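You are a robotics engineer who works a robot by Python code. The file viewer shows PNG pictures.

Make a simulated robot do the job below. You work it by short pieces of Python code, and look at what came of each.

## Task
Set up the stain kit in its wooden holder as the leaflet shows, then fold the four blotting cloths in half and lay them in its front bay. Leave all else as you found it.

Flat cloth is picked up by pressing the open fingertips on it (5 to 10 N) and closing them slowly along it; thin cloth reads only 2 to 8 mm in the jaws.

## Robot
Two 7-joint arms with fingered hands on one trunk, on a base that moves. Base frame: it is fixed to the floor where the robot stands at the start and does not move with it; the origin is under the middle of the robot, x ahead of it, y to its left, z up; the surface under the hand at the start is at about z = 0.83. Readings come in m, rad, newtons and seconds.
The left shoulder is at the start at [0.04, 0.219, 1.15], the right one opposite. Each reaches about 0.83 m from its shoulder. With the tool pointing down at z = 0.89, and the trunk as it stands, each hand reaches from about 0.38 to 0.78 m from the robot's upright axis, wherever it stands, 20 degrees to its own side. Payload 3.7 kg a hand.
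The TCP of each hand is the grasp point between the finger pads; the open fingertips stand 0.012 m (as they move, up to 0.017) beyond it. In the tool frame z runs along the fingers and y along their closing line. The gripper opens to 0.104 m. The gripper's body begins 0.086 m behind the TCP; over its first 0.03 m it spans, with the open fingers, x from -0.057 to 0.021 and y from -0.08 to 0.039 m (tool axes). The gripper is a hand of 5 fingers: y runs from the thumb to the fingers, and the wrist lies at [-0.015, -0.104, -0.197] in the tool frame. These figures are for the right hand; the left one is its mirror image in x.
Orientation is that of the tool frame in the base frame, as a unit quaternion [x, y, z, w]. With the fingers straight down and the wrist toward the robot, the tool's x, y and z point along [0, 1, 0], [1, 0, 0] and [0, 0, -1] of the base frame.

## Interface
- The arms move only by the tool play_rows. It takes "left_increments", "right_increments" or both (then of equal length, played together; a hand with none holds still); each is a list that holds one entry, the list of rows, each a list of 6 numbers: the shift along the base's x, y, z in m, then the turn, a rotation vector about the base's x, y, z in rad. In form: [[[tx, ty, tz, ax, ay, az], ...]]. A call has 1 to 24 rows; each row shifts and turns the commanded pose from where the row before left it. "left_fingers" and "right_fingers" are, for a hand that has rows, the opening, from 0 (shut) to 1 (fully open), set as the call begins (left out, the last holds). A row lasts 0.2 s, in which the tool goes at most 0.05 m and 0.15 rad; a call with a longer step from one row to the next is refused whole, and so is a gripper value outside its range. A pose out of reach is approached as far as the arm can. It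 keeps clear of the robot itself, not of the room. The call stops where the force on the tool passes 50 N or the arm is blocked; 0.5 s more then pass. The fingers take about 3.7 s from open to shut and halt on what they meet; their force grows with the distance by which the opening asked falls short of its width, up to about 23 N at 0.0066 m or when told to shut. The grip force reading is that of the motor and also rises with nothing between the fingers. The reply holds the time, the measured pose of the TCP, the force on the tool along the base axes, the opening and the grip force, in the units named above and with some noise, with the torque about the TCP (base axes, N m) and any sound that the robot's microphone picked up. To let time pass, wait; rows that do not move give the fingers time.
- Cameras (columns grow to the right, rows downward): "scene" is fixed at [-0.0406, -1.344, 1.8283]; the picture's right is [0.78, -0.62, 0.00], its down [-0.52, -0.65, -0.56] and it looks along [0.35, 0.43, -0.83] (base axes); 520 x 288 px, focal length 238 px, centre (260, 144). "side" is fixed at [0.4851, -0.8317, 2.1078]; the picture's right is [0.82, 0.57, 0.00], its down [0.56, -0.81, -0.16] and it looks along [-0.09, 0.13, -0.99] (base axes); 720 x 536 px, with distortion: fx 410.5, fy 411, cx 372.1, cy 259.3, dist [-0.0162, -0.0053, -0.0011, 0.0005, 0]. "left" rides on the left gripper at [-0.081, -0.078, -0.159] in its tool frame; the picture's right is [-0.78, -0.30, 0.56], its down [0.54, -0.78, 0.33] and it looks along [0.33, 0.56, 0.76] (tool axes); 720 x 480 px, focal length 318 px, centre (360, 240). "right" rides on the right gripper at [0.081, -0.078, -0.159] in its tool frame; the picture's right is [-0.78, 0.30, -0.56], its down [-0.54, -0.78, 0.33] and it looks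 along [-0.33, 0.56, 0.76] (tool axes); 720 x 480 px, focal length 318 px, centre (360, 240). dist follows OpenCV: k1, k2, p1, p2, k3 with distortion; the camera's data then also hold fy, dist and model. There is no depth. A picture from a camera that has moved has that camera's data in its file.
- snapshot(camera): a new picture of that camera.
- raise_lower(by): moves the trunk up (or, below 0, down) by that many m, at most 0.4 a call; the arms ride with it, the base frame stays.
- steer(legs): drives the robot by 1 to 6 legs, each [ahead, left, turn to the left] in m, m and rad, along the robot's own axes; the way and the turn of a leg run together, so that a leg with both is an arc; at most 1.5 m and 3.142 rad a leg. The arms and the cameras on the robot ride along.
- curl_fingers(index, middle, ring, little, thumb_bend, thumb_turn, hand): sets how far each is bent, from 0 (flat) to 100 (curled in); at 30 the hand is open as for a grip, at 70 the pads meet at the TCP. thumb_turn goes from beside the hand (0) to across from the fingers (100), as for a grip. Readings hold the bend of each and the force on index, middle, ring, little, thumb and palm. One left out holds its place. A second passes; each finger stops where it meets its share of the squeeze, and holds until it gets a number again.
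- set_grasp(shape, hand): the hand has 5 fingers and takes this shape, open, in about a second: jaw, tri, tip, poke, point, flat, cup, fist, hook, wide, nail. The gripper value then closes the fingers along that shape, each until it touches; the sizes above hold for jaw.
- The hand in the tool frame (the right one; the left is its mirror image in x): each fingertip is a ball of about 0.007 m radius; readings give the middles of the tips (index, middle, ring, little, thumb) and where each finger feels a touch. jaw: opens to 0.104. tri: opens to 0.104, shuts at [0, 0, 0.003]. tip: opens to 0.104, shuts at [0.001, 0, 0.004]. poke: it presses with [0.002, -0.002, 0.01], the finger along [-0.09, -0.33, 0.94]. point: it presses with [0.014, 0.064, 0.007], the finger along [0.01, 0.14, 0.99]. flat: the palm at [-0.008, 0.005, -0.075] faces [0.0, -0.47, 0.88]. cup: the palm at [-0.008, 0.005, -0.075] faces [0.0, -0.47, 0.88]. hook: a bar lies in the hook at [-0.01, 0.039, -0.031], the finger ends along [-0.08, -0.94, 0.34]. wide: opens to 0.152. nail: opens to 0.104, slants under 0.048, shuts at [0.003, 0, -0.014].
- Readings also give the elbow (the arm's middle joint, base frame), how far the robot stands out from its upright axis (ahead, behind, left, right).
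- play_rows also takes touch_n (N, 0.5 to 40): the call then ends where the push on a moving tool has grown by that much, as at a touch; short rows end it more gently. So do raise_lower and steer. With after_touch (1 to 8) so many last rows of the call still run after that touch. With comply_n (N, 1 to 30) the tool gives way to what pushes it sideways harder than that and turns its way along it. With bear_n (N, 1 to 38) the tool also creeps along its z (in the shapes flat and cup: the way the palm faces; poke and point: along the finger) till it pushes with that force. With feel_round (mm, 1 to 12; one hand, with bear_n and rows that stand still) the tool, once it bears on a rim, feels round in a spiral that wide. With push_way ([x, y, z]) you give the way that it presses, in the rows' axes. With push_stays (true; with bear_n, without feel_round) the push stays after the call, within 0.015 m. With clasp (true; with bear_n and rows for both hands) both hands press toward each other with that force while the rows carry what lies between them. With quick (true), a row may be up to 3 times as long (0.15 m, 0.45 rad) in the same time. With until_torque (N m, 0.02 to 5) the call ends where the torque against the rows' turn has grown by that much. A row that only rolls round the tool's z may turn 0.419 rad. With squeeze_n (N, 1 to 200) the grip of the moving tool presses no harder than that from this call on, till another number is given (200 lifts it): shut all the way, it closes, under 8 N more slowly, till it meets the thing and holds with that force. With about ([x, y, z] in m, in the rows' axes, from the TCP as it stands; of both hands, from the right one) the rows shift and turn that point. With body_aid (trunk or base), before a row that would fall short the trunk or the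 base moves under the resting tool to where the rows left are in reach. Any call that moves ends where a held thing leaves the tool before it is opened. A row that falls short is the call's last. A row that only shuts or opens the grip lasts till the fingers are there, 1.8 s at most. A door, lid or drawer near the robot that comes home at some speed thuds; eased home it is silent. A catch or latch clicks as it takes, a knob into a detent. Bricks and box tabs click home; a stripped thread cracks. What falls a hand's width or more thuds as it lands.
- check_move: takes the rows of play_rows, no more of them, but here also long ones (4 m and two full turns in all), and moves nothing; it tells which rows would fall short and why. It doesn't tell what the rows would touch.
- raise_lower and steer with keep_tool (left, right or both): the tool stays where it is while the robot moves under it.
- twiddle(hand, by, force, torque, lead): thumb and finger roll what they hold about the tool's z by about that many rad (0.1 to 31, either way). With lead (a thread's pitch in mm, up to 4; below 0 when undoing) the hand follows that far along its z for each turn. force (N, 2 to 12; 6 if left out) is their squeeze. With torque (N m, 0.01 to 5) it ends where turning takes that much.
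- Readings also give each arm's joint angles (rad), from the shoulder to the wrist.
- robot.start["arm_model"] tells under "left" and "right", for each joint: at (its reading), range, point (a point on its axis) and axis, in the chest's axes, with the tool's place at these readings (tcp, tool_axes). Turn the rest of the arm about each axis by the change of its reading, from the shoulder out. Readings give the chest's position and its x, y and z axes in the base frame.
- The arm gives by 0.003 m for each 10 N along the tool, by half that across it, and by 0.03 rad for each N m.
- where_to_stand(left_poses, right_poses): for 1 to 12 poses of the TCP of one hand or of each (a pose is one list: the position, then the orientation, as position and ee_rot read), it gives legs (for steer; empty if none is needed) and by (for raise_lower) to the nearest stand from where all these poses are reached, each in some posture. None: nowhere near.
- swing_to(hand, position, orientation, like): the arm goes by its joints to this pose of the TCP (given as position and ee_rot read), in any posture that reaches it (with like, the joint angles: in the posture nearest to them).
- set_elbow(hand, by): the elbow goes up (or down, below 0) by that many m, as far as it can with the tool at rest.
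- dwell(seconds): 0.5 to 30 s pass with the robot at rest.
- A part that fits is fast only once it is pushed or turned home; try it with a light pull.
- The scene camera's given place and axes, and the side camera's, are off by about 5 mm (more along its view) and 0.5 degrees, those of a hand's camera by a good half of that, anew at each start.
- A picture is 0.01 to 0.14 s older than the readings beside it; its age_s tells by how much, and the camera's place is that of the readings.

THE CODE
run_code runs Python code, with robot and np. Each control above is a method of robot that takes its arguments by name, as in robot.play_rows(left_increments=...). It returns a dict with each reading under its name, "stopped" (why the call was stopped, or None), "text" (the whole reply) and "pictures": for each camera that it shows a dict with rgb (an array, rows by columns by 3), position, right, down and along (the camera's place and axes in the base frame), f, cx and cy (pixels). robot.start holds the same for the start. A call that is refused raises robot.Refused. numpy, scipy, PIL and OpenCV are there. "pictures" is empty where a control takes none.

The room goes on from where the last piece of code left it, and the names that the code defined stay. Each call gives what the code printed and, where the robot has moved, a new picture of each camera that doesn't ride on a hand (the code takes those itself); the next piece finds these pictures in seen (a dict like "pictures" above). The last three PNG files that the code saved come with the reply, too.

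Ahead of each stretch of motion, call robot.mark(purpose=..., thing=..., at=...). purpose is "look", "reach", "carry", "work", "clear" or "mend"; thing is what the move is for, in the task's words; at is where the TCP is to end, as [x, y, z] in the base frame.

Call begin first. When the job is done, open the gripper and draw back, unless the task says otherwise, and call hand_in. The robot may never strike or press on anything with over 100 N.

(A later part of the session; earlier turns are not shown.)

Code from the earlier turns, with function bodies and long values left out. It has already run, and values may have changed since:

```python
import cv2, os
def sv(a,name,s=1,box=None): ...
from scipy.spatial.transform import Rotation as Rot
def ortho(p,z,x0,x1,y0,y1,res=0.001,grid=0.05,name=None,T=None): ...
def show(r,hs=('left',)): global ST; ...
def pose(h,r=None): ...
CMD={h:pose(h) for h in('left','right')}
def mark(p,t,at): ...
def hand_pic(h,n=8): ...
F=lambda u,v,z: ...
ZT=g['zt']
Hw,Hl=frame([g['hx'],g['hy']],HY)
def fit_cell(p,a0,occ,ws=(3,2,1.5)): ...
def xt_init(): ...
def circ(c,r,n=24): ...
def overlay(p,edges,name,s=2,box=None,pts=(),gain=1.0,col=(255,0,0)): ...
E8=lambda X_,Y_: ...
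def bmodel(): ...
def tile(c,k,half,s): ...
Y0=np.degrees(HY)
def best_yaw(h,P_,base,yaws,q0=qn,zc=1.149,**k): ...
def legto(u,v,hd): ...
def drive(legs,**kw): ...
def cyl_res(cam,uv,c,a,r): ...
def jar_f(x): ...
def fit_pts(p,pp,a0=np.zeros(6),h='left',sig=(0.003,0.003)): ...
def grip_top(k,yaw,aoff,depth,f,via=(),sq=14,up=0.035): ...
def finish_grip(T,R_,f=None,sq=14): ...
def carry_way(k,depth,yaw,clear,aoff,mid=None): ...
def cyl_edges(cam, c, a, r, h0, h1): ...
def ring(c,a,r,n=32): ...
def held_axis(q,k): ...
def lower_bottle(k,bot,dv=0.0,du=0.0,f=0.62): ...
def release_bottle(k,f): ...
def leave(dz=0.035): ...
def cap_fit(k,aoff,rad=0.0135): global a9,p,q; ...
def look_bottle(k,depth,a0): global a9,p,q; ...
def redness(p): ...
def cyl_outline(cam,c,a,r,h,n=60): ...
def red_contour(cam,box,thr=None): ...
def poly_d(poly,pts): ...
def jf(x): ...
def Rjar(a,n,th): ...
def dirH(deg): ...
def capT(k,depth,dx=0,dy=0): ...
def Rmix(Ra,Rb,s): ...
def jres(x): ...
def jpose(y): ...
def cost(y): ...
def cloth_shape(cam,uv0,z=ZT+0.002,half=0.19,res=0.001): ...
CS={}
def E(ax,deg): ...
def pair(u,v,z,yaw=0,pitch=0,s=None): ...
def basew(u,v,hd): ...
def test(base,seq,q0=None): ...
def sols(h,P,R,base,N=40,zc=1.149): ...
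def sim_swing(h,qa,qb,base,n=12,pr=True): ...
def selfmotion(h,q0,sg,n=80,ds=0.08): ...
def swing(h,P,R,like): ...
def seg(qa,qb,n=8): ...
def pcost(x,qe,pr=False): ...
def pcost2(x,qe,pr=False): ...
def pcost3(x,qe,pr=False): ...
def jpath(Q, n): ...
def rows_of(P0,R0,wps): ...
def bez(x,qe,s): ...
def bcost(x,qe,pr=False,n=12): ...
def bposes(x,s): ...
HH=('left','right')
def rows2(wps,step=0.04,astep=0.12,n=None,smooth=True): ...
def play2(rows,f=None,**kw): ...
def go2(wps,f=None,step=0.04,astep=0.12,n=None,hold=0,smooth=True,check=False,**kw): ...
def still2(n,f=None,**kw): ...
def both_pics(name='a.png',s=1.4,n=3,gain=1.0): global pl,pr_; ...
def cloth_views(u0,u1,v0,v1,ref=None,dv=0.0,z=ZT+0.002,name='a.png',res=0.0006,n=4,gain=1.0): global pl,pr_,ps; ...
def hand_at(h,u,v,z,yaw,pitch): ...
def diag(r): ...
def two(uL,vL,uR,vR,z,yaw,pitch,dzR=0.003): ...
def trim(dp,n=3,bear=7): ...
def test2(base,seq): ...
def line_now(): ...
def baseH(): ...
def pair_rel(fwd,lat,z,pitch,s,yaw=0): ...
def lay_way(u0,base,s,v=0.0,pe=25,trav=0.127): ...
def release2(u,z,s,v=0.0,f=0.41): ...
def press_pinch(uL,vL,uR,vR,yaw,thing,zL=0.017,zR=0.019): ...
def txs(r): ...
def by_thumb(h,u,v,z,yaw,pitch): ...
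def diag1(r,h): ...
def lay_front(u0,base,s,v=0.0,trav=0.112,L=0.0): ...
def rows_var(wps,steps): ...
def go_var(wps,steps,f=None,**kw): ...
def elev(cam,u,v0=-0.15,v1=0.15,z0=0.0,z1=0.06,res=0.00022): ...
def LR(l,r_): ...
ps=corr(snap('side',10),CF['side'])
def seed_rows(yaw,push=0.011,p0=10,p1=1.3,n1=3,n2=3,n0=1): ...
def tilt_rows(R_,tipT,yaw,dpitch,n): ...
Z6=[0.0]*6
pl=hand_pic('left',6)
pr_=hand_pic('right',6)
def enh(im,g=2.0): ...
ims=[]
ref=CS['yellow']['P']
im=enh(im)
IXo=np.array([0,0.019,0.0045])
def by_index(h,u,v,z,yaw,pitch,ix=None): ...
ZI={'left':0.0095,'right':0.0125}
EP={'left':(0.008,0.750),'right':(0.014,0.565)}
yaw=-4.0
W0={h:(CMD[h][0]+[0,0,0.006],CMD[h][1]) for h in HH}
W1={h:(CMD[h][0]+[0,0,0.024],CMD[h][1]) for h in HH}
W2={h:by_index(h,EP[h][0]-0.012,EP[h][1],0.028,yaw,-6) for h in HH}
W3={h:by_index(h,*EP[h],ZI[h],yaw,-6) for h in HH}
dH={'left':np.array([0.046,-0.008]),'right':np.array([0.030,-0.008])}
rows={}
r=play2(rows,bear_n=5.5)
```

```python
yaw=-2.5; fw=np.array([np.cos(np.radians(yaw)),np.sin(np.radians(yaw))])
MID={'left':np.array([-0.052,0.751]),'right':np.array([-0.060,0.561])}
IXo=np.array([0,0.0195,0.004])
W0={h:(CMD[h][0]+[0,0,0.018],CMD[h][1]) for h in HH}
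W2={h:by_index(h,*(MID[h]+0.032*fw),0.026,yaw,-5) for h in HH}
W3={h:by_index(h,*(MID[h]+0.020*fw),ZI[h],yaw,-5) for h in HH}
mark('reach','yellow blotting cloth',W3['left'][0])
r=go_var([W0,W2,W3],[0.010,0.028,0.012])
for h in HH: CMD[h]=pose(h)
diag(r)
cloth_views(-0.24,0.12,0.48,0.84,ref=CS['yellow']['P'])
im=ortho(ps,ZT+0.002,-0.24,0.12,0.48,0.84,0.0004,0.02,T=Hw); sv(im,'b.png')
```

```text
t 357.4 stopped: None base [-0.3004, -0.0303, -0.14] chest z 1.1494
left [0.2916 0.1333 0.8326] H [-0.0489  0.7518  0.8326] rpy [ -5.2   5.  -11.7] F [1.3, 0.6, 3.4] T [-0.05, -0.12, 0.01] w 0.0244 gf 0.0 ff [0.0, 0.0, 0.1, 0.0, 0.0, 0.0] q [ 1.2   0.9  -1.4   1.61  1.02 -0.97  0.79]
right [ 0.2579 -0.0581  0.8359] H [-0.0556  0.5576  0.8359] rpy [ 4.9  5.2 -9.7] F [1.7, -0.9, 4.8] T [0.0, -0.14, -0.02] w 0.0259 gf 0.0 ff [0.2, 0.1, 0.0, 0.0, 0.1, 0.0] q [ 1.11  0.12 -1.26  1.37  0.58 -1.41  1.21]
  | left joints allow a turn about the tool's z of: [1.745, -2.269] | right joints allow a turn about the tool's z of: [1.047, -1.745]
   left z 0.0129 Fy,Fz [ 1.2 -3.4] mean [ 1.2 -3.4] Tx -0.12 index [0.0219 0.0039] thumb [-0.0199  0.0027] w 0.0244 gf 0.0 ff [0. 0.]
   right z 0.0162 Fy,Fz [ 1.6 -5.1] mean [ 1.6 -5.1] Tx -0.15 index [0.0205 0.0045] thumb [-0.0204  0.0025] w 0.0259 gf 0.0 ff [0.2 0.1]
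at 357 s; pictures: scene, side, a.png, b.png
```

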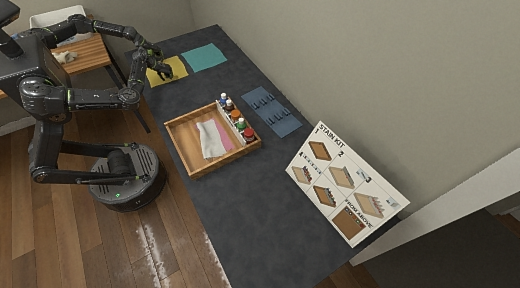

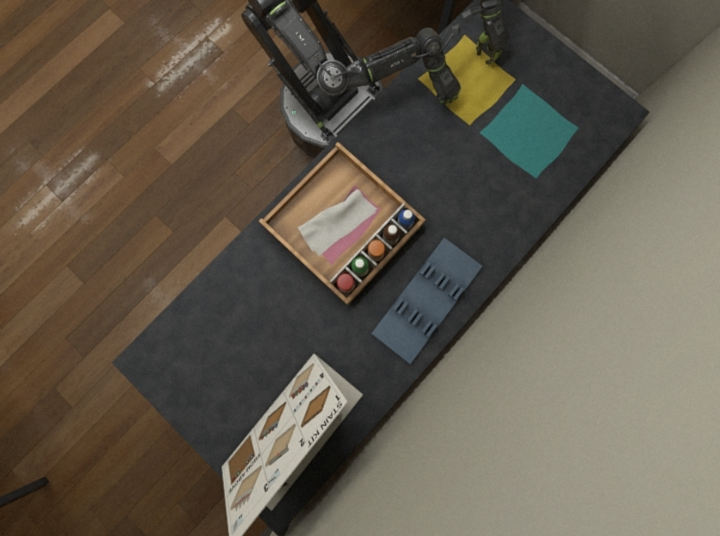

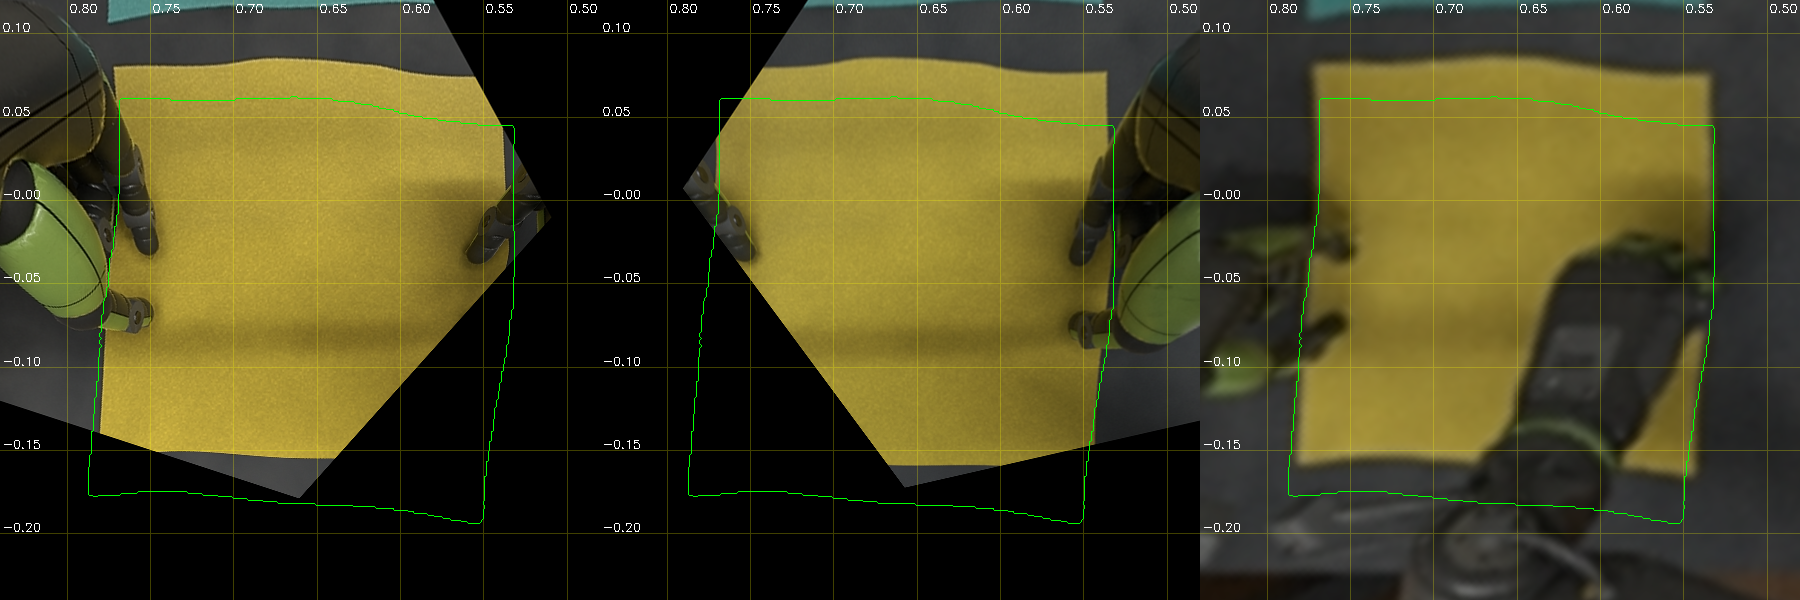

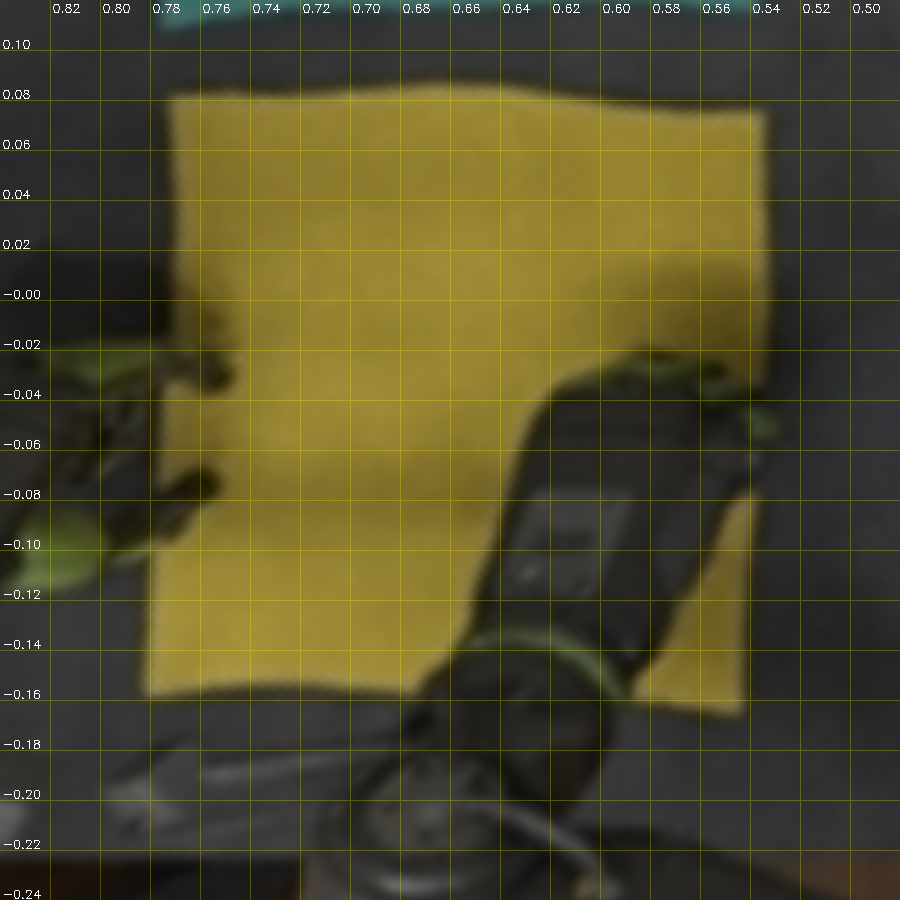

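```python
fwd=E('z',Y0+yaw)@np.array([1.,0,0]); up=np.array([0,0,1.])
rw=lambda d:[float(v) for v in np.r_[d,0,0,0]]
rows={h:[rw(up*0.006),rw(fwd*0.006+up*0.001),rw(fwd*0.004),rw(-up*0.005)] for h in HH}
mark('reach','yellow blotting cloth',CMD['left'][0]+fwd*0.009)
r=play2(rows); diag(r)
print([ (Hl(pose(h)[0]+pose(h)[1]@np.array(r[h+'_fingertips'][0]))-[0,0,ZT]).round(4) for h in HH])
mark('work','yellow blotting cloth',CMD['left'][0]-fwd*0.009)
rows={h:[Z6]*2+[rw(-fwd*0.004)]*4 for h in HH}
r=play2(rows,bear_n=5); diag(r)
print([ (Hl(pose(h)[0]+pose(h)[1]@np.array(r[h+'_fingertips'][0]))-[0,0,ZT]).round(4) for h in HH])
for h in HH: CMD[h]=pose(h)
YREF=np.array([[0.082,0.772],[-0.158,0.782],[-0.154,0.73],[-0.157,0.68],[-0.160,0.587],[-0.165,0.544],[0.075,0.534],[0.075,0.575],[0.086,0.66],[0.081,0.725]])
cloth_views(-0.22,0.12,0.48,0.84,ref=YREF)
both_pics('b.png')
```

```text
t 358.8 stopped: None base [-0.3004, -0.0303, -0.14] chest z 1.1485
left [0.3018 0.132  0.8324] H [-0.0386  0.752   0.8324] rpy [ -5.2   5.3 -11.8] F [-0.2, 0.0, 0.2] T [0.01, -0.02, 0.02] w 0.0241 gf 0.0 ff [0.0, 0.0, 0.0, 0.0, 0.0, 0.0] q [ 1.24  0.88 -1.44  1.56  1.05 -0.96  0.77]
right [ 0.2666 -0.0599  0.8352] H [-0.0468  0.557   0.8352] rpy [ 4.7  5.6 -9.7] F [-0.3, 0.0, 1.3] T [0.02, -0.05, 0.01] w 0.0263 gf 0.1 ff [0.1, 0.1, 0.0, 0.0, 0.1, 0.0] q [ 1.12  0.11 -1.25  1.32  0.59 -1.4   1.18]
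  | left joints allow a turn about the tool's z of: [1.571, -2.094] | right joints allow a turn about the tool's z of: [1.047, -1.745]
   left z 0.0127 Fy,Fz [0.1 0. ] mean [0.1 0. ] Tx -0.01 index [0.02   0.0033] thumb [-0.0199  0.0027] w 0.0241 gf 0.0 ff [0. 0.]
   right z 0.0155 Fy,Fz [-0.2 -1.4] mean [-0.2 -1.4] Tx -0.06 index [0.0196 0.0043] thumb [-0.0204  0.0025] w 0.0263 gf 0.1 ff [0.1 0.1]
[array([-0.0191,  0.7505,  0.0076]), array([-0.0277,  0.5564,  0.0093])]
t 360.5 stopped: None base [-0.3003, -0.0303, -0.14] chest z 1.1485
left [0.2883 0.1339 0.8327] H [-0.0523  0.752   0.8327] rpy [ -5.4   4.5 -11.8] F [3.5, -0.4, 5.3] T [-0.06, -0.14, 0.0] w 0.0233 gf 0.1 ff [0.0, 0.0, 0.0, 0.0, 0.0, 0.0] q [ 1.22  0.92 -1.43  1.64  1.01 -0.96  0.82]
right [ 0.2524 -0.0572  0.8354] H [-0.0612  0.5577  0.8354] rpy [ 4.8  5.3 -9.9] F [1.8, -0.2, 2.9] T [-0.01, -0.07, -0.01] w 0.0266 gf 0.0 ff [0.4, 0.1, 0.1, 0.0, 0.0, 0.1] q [ 1.1   0.12 -1.26  1.4   0.57 -1.43  1.22]
  | left joints allow a turn about the tool's z of: [1.745, -2.443] | right joints allow a turn about the tool's z of: [1.222, -1.92]
   left z 0.013 Fy,Fz [ 3.4 -5.4] mean [ 3.4 -5.4] Tx -0.14 index [0.0212 0.0047] thumb [-0.0199  0.0027] w 0.0233 gf 0.1 ff [0. 0.]
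   right z 0.0157 Fy,Fz [ 1.7 -3.1] mean [ 1.7 -3.1] Tx -0.08 index [0.0198 0.0048] thumb [-0.0204  0.0025] w 0.0266 gf 0.0 ff [0.4 0. ]
[array([-0.0316,  0.7498,  0.0067]), array([-0.0419,  0.5573,  0.0091])]
at 361 s; pictures: scene, side, a.png, b.png
```

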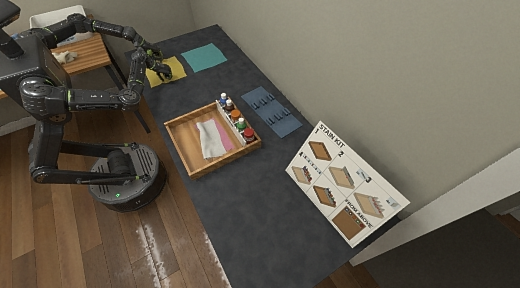

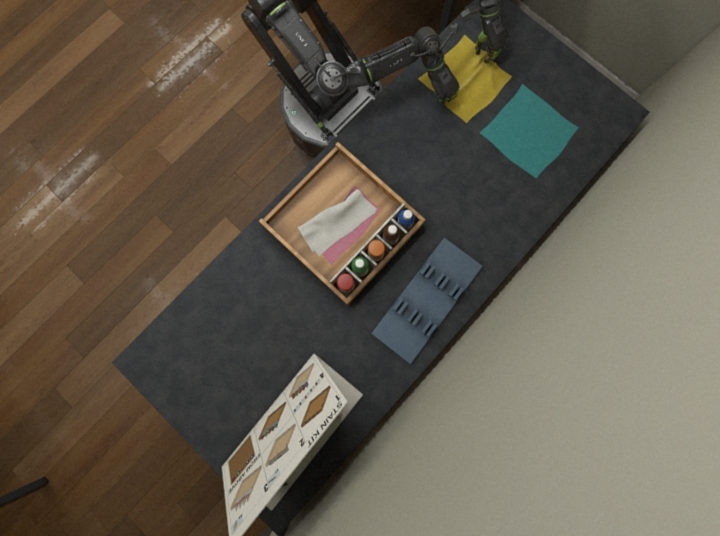

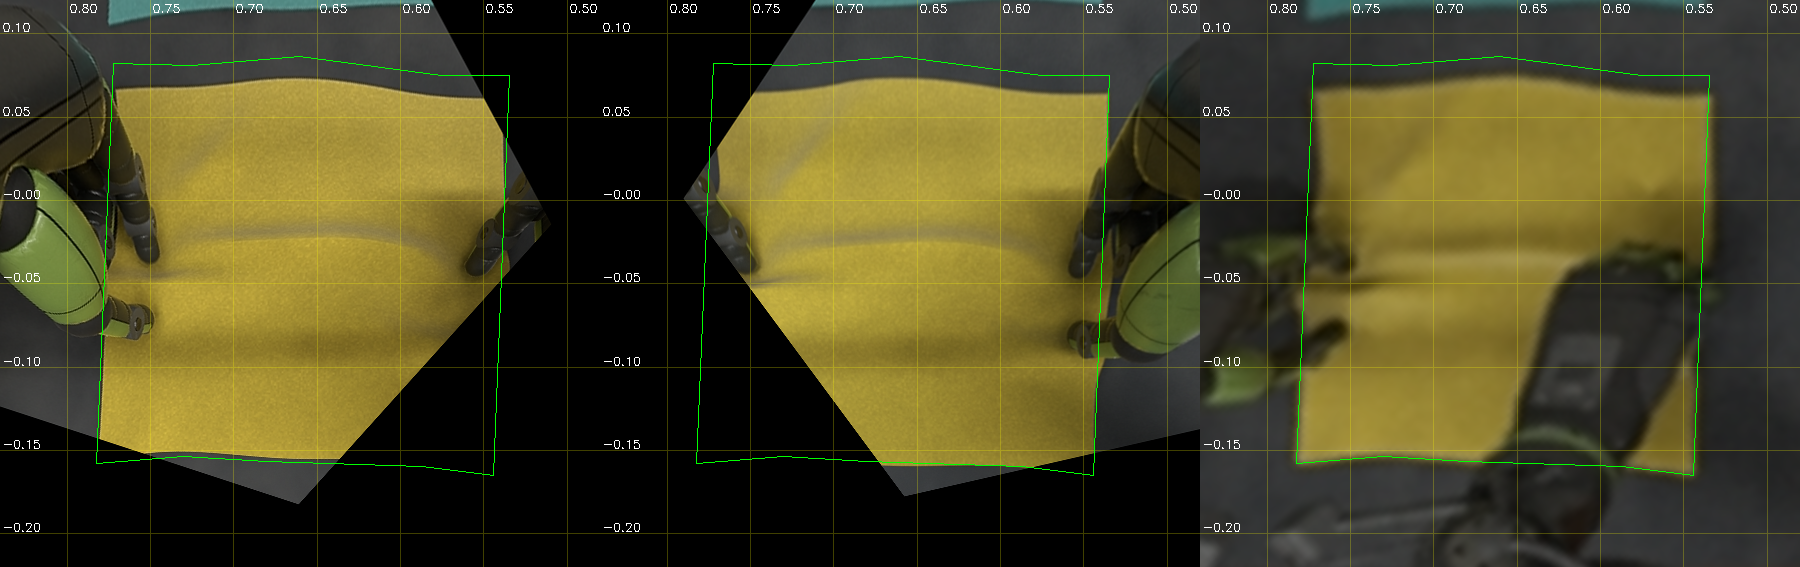

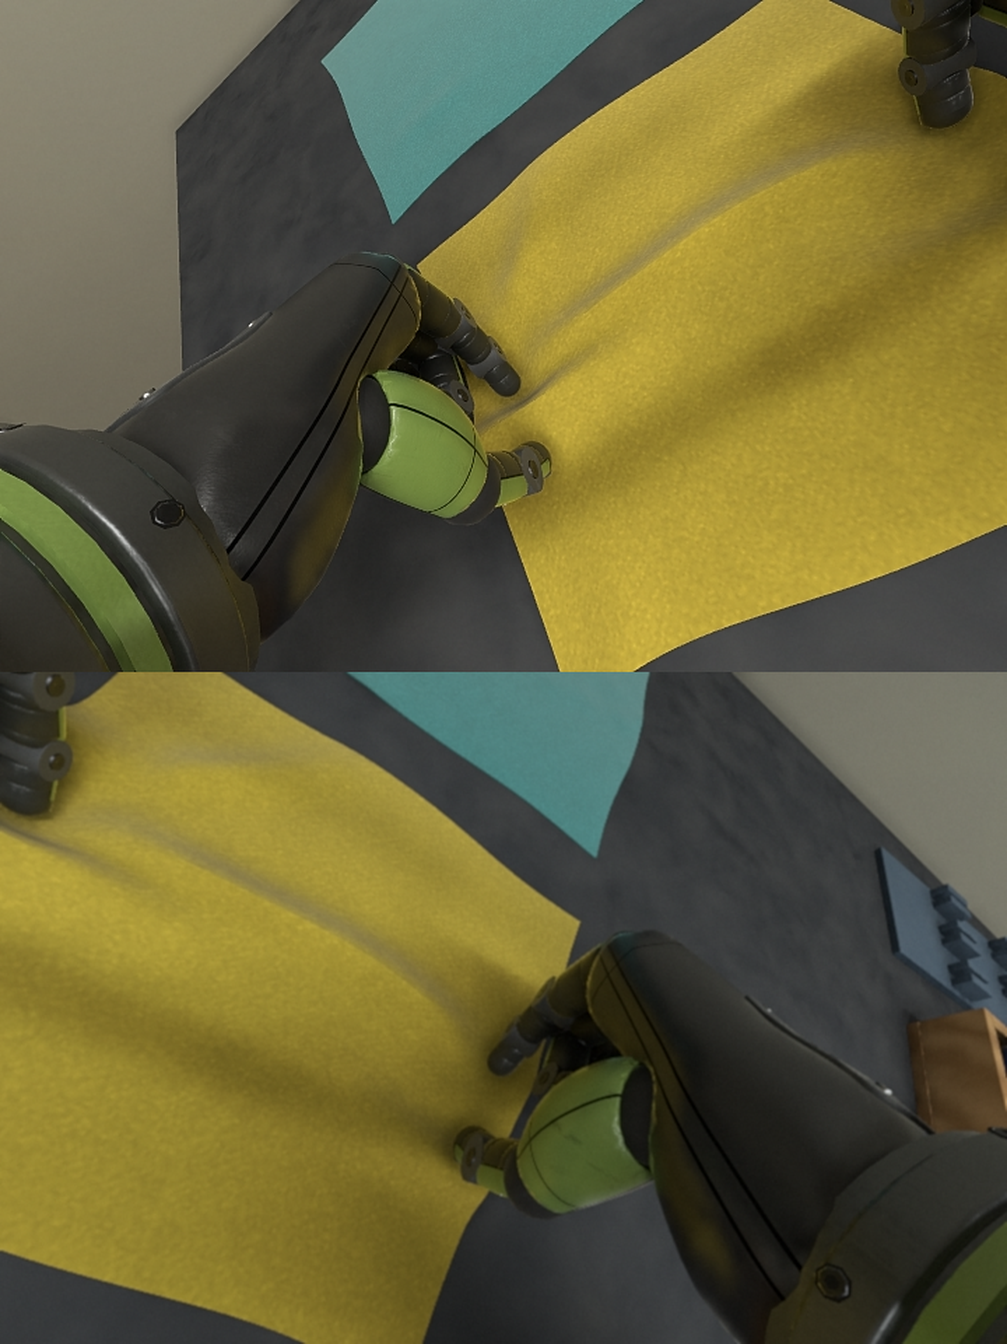

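```python
rows={}
for h,dp,df in(('left',4.9,0.002),('right',5.7,0.005)):
    a_,_=tilt_rows(pose(h)[1],np.array([0,0.02,0.0045]),yaw,dp,1)
    a_[0][2]-=0.0005 if h=='left' else 0.001
    rows[h]=a_+[rw(fwd*df/3-up*0.0004)]*3+[Z6]*3
mark('work','yellow blotting cloth',CMD['left'][0])
r=play2(rows,f=0.0,bear_n=5.5,squeeze_n=200); diag(r)
for h in HH: CMD[h]=pose(h)
cloth_views(-0.22,0.12,0.48,0.84,ref=YREF)
both_pics('b.png')
```

```text
t 362.6 stopped: None base [-0.3003, -0.0303, -0.14] chest z 1.1485
left [0.2868 0.1336 0.8283] H [-0.0537  0.7514  0.8283] rpy [ -5.2   0.2 -11.8] F [-1.2, 0.9, 5.7] T [-0.02, 0.02, -0.02] w 0.0104 gf 22.8 ff [0.0, 0.1, 0.0, 0.0, 0.0, 0.0] q [ 1.18  0.95 -1.43  1.69  0.89 -0.9   0.89]
right [ 0.255  -0.0574  0.8314] H [-0.0586  0.5579  0.8314] rpy [ 4.9 -0.2 -9.9] F [0.3, 0.0, 2.1] T [0.02, -0.03, -0.02] w 0.0081 gf 23.0 ff [0.0, 0.1, 0.0, 0.0, 0.1, 0.0] q [ 1.07  0.14 -1.29  1.45  0.46 -1.4   1.28]
  | left joints allow a turn about the tool's z of: [1.92, -2.618] | right joints allow a turn about the tool's z of: [1.222, -2.094]
   left z 0.0086 Fy,Fz [-1.  -5.5] mean [-1.2 -4.2] Tx 0.02 index [0.0087 0.0021] thumb [-0.0039  0.0005] w 0.0104 gf 22.8 ff [0. 0.]
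   right z 0.0117 Fy,Fz [ 0.5 -2.2] mean [-1.1 -3.3] Tx -0.04 index [0.0067 0.0016] thumb [-0.0026 -0.0005] w 0.0081 gf 23.0 ff [0.  0.1]
at 363 s; pictures: scene, side, a.png, b.png
```

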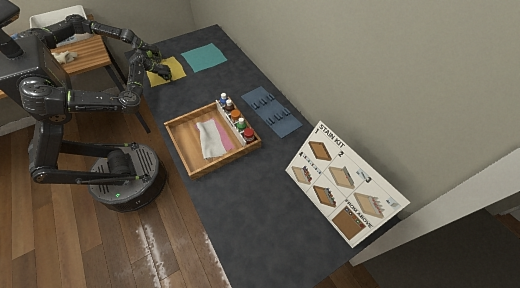

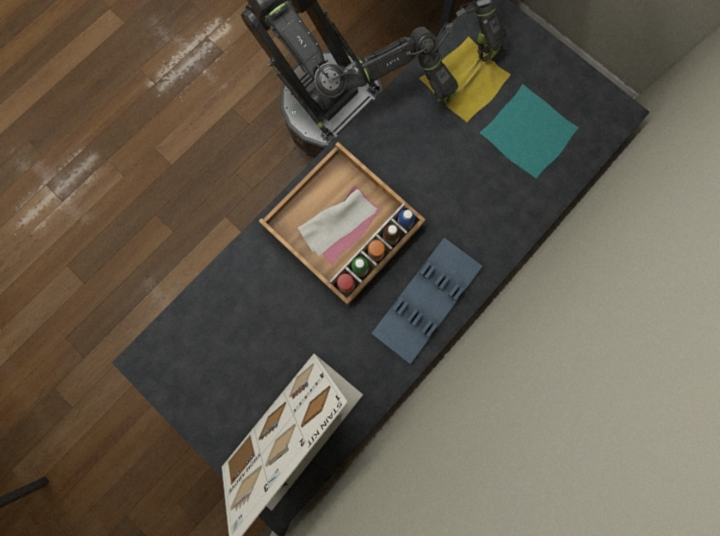

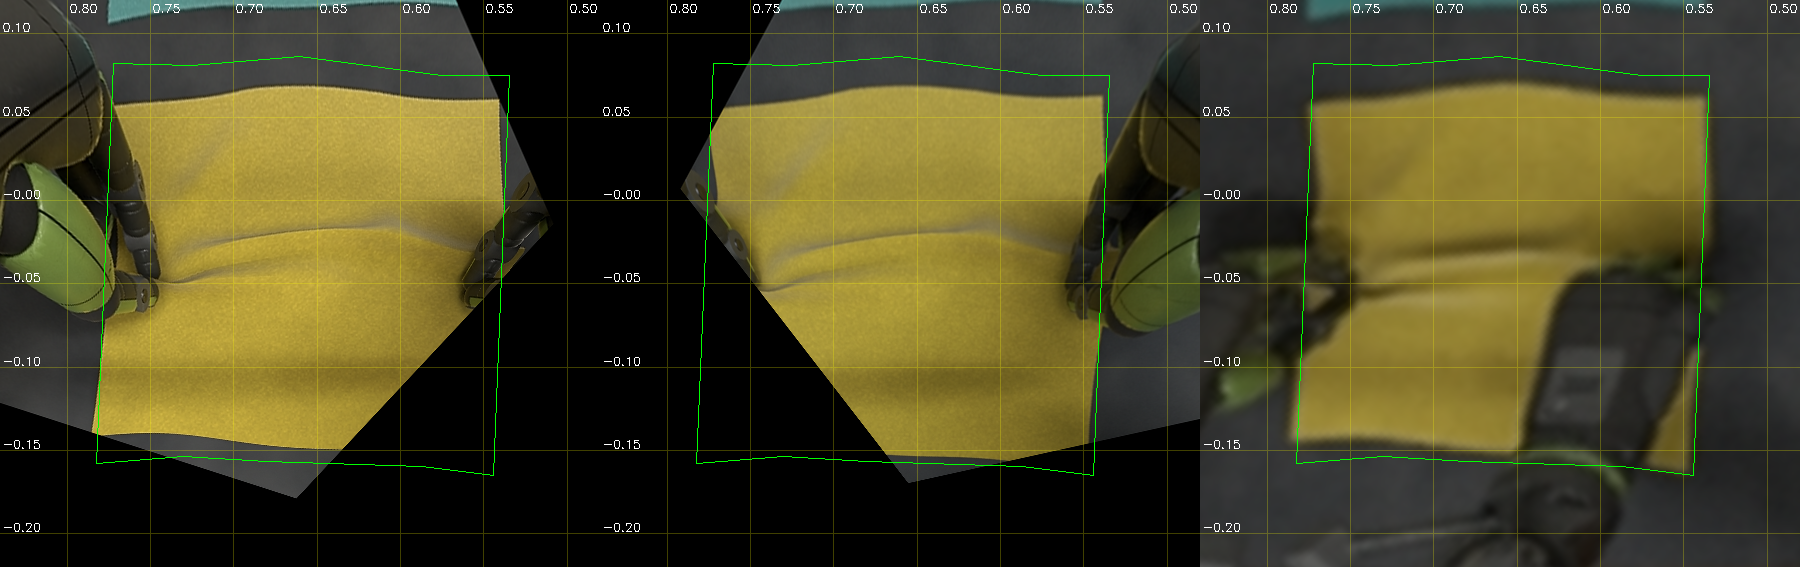

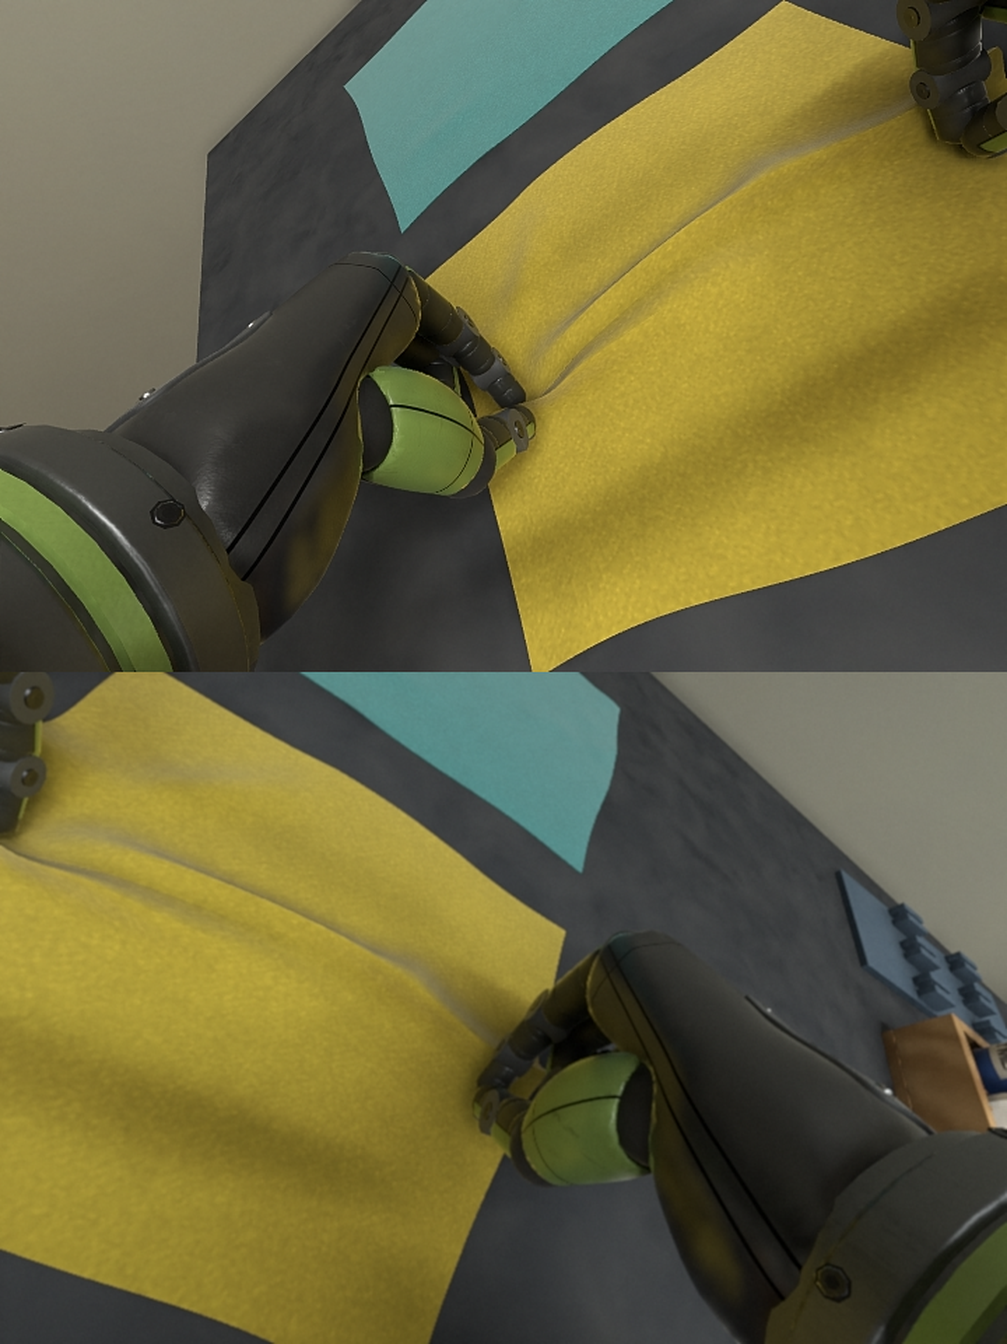

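```python
P_,R_=CMD['right']
wps=[(P_+up*0.012,R_),hand_at('right',-0.049,0.560,0.026,yaw,0.0)]
mark('mend','yellow blotting cloth',wps[-1][0])
rows=rows_of(P_,R_,wps) if False else None
d=wps[-1][0]-P_
rr=[rw(up*0.005),rw(up*0.007),rw((d-up*0.012)*0.5),rw((d-up*0.012)*0.5),Z6]
r=robot.play_rows(right_increments=[rr],right_fingers=0.32); show(r,HH); diag(r)
CMD['right']=pose('right')
cloth_views(-0.22,0.12,0.48,0.84,ref=YREF)
ims=[]
for p_,box in((pl,(540,0,720,180)),(pr_,(250,170,470,390))):
    x0,y0,x1,y1=box; im=enh(np.array(p_['rgb']))[y0:y1,x0:x1]
    ims.append(cv2.resize(im,(880,880),interpolation=cv2.INTER_CUBIC))
sv(np.hstack(ims),'b.png')
```

```text
t 364.1 stopped: None base [-0.3004, -0.0303, -0.14] chest z 1.1485
left [0.2867 0.1336 0.8284] H [-0.0538  0.7514  0.8284] rpy [ -5.2   0.2 -11.8] F [-1.7, 0.6, 6.0] T [0.02, 0.0, 0.0] w 0.0096 gf 23.0 ff [0.0, 0.0, 0.0, 0.1, 0.0, 0.1] q [ 1.18  0.95 -1.43  1.69  0.89 -0.9   0.89]
right [ 0.2646 -0.0568  0.8452] H [-0.0492  0.5598  0.8452] rpy [ 4.9 -0.1 -9.7] F [-0.2, -0.2, -0.1] T [0.05, -0.03, 0.0] w 0.0303 gf 0.1 ff [0.0, 0.0, 0.1, 0.0, 0.0, 0.0] q [ 1.1   0.13 -1.27  1.42  0.48 -1.4   1.25]
  | right joints allow a turn about the tool's z of: [1.222, -1.92]
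   left z 0.0087 Fy,Fz [-1.5 -5.8] mean [-1.5 -5.8] Tx 0.01 index [0.0097 0.0022] thumb [-0.0031  0.001 ] w 0.0096 gf 23.0 ff [0. 0.]
   right z 0.0255 Fy,Fz [ 0. -0.] mean [ 0. -0.] Tx -0.03 index [0.0231 0.0041] thumb [-0.0249  0.0039] w 0.0303 gf 0.1 ff [0. 0.]
at 364 s; pictures: scene, side, a.png, b.png
```

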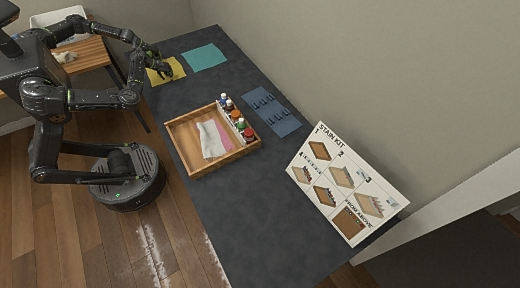

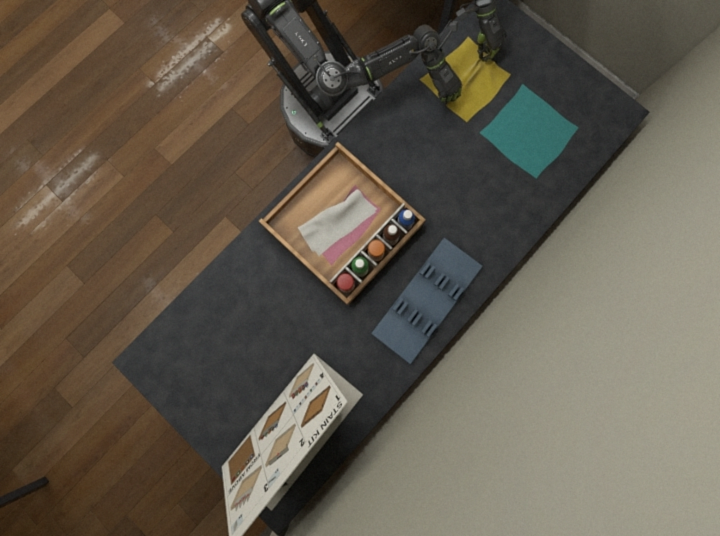

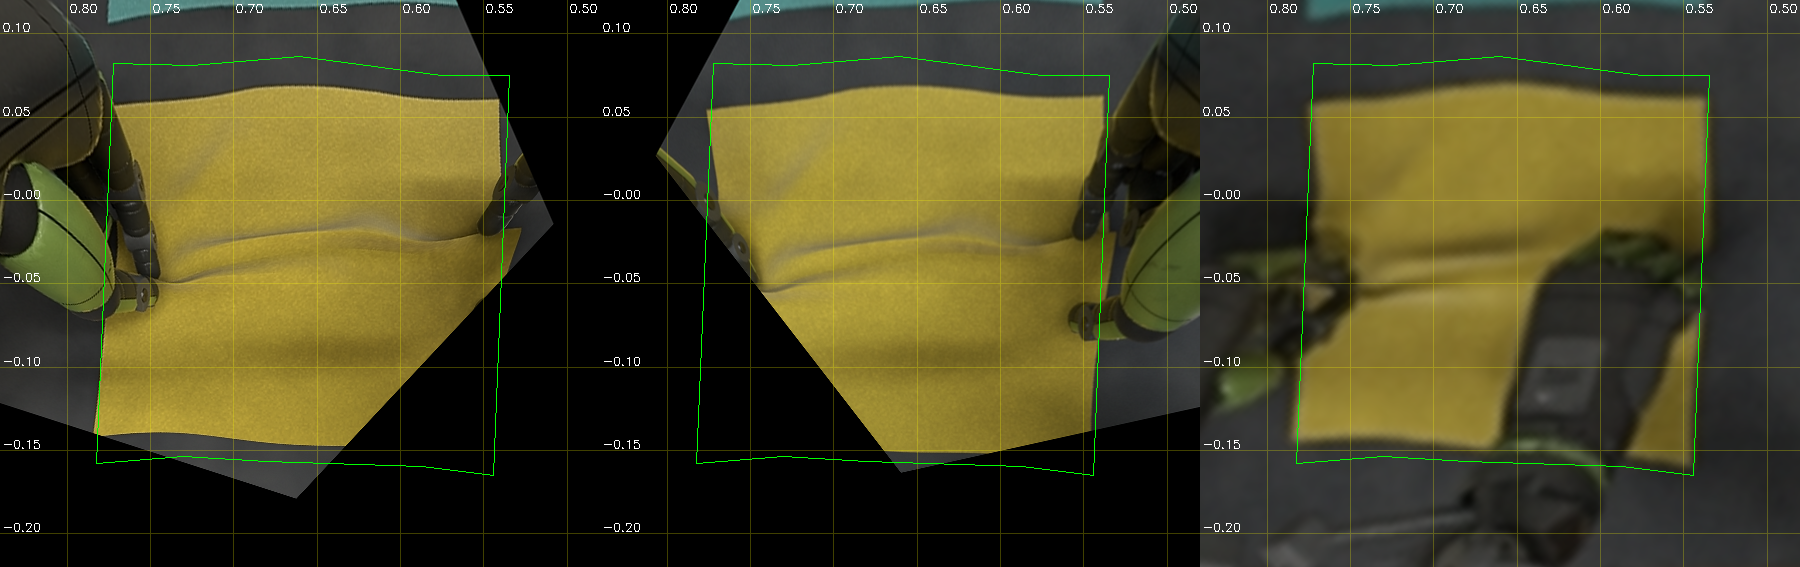

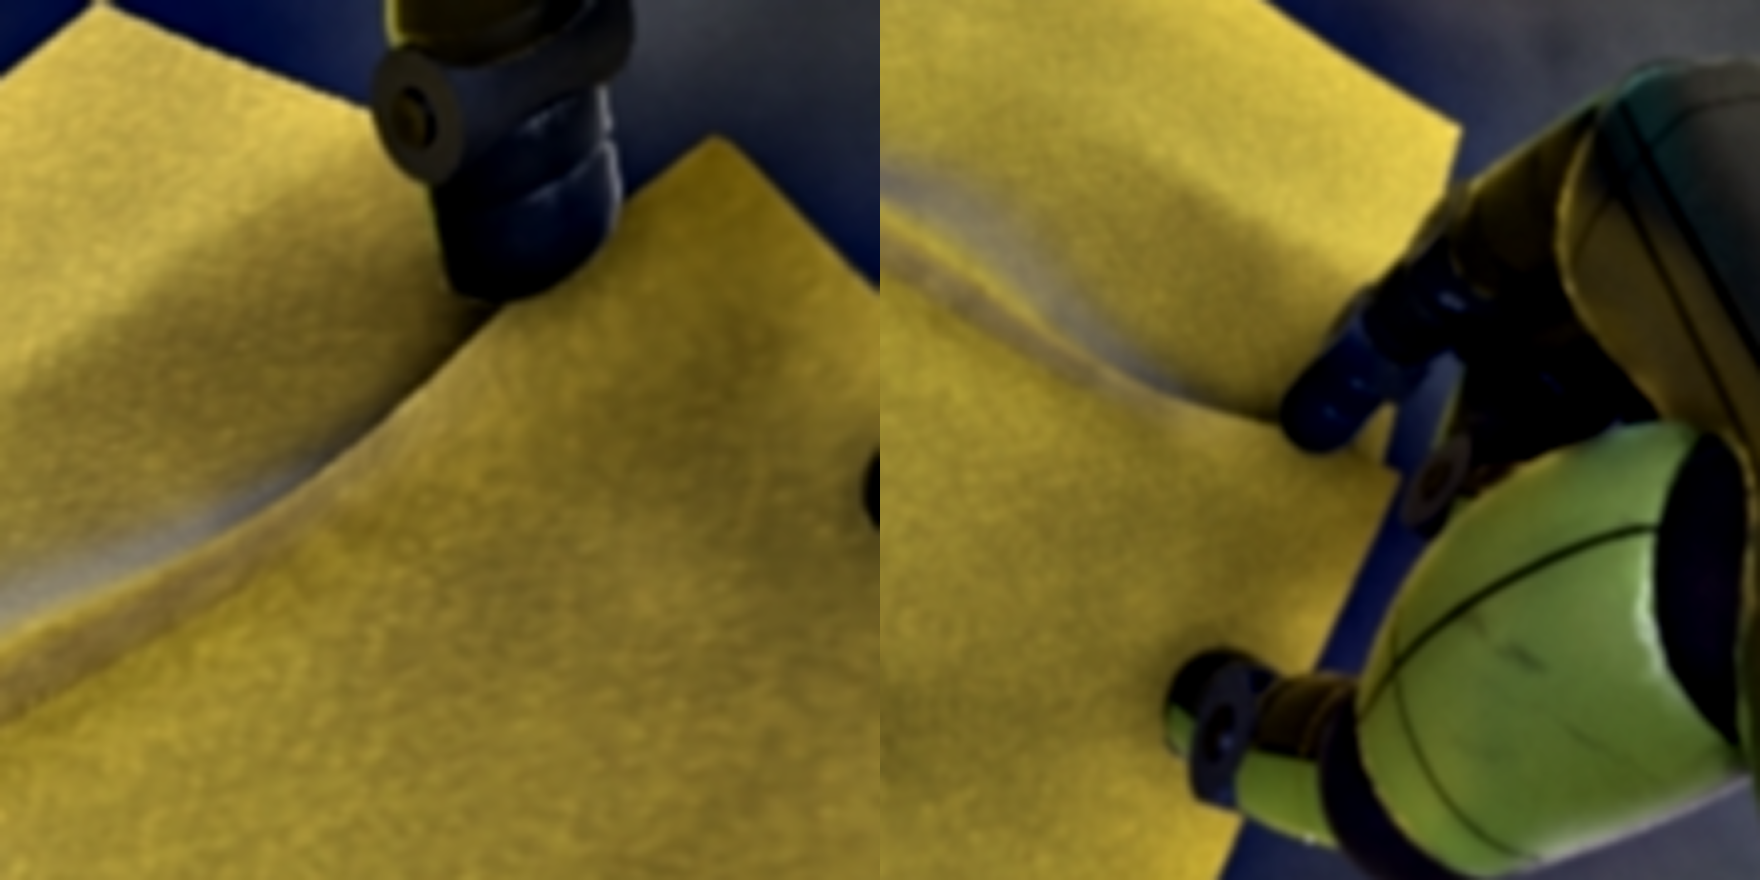

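```python
ix=np.array([0,0.0231,0.0041])
tgt=by_index('right',-0.028,0.559,0.0105,yaw,-4,ix)
P_,R_=CMD['right']; d=tgt[0]-P_; rv=Rot.from_matrix(tgt[1]@R_.T).as_rotvec()
rr=[[float(v) for v in np.r_[d*x,rv*y]] for x,y in((0.45,0.6),(0.4,0.4),(0.15,0))]
mark('mend','yellow blotting cloth',tgt[0]-fwd*0.02)
r=robot.play_rows(right_increments=[rr]); show(r,HH)
r=robot.play_rows(right_increments=[[Z6]*2+[rw(-fwd*0.004)]*5],bear_n=6); show(r,HH); diag(r)
print([ (Hl(pose(h)[0]+pose(h)[1]@np.array(r[h+'_fingertips'][0]))-[0,0,ZT]).round(4) for h in HH])
CMD['right']=pose('right')
cloth_views(-0.22,0.12,0.48,0.84,ref=YREF)
ims=[]
for p_,box in((pl,(540,0,720,180)),(pr_,(250,170,470,390))):
    x0,y0,x1,y1=box; im=enh(np.array(p_['rgb']))[y0:y1,x0:x1]
    ims.append(cv2.resize(im,(880,880),interpolation=cv2.INTER_CUBIC))
sv(np.hstack(ims),'b.png')
```

```text
t 365.9 stopped: None base [-0.3004, -0.0303, -0.14] chest z 1.1485
left [0.2867 0.1336 0.8284] H [-0.0538  0.7514  0.8284] rpy [ -5.2   0.2 -11.8] F [-1.3, 0.5, 5.8] T [0.01, 0.03, -0.02] w 0.0096 gf 23.1 ff [0.0, 0.0, 0.0, 0.1, 0.0, 0.0] q [ 1.18  0.95 -1.43  1.69  0.89 -0.9   0.89]
right [ 0.2635 -0.0577  0.8354] H [-0.0501  0.5588  0.8354] rpy [ 5.1  3.8 -9.3] F [-0.1, 0.4, 0.9] T [0.04, -0.03, 0.03] w 0.034 gf 0.0 ff [0.0, 0.0, 0.0, 0.0, 0.0, 0.0] q [ 1.1   0.12 -1.25  1.36  0.55 -1.39  1.2 ]
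  | right joints allow a turn about the tool's z of: [1.047, -1.745]
t 367.8 stopped: None base [-0.3004, -0.0303, -0.14] chest z 1.1485
left [0.2867 0.1335 0.8284] H [-0.0538  0.7513  0.8284] rpy [ -5.2   0.2 -11.8] F [-1.8, 0.6, 6.0] T [0.03, 0.0, 0.01] w 0.0096 gf 23.2 ff [0.0, 0.0, 0.1, 0.0, 0.1, 0.0] q [ 1.18  0.95 -1.43  1.69  0.89 -0.9   0.89]
right [ 0.2456 -0.0546  0.8347] H [-0.0683  0.5593  0.8347] rpy [ 5.1  3.3 -9.4] F [2.5, -0.6, 3.9] T [-0.01, -0.08, -0.02] w 0.0333 gf 0.0 ff [0.0, 0.0, 0.0, 0.0, 0.0, 0.0] q [ 1.07  0.14 -1.25  1.45  0.52 -1.44  1.24]
  | right joints allow a turn about the tool's z of: [1.222, -1.92]
   left z 0.0087 Fy,Fz [-1.6 -5.8] mean [-1.6 -5.8] Tx 0.01 index [0.0097 0.0022] thumb [-0.0031  0.001 ] w 0.0096 gf 23.2 ff [0.  0.1]
   right z 0.015 Fy,Fz [ 2.5 -4.2] mean [ 2.5 -4.2] Tx -0.09 index [0.023  0.0035] thumb [-0.0249  0.0039] w 0.0333 gf 0.0 ff [0. 0.]
[array([-0.0442,  0.7489,  0.0066]), array([-0.0455,  0.5588,  0.0101])]
at 368 s; pictures: scene, side, a.png, b.png
```

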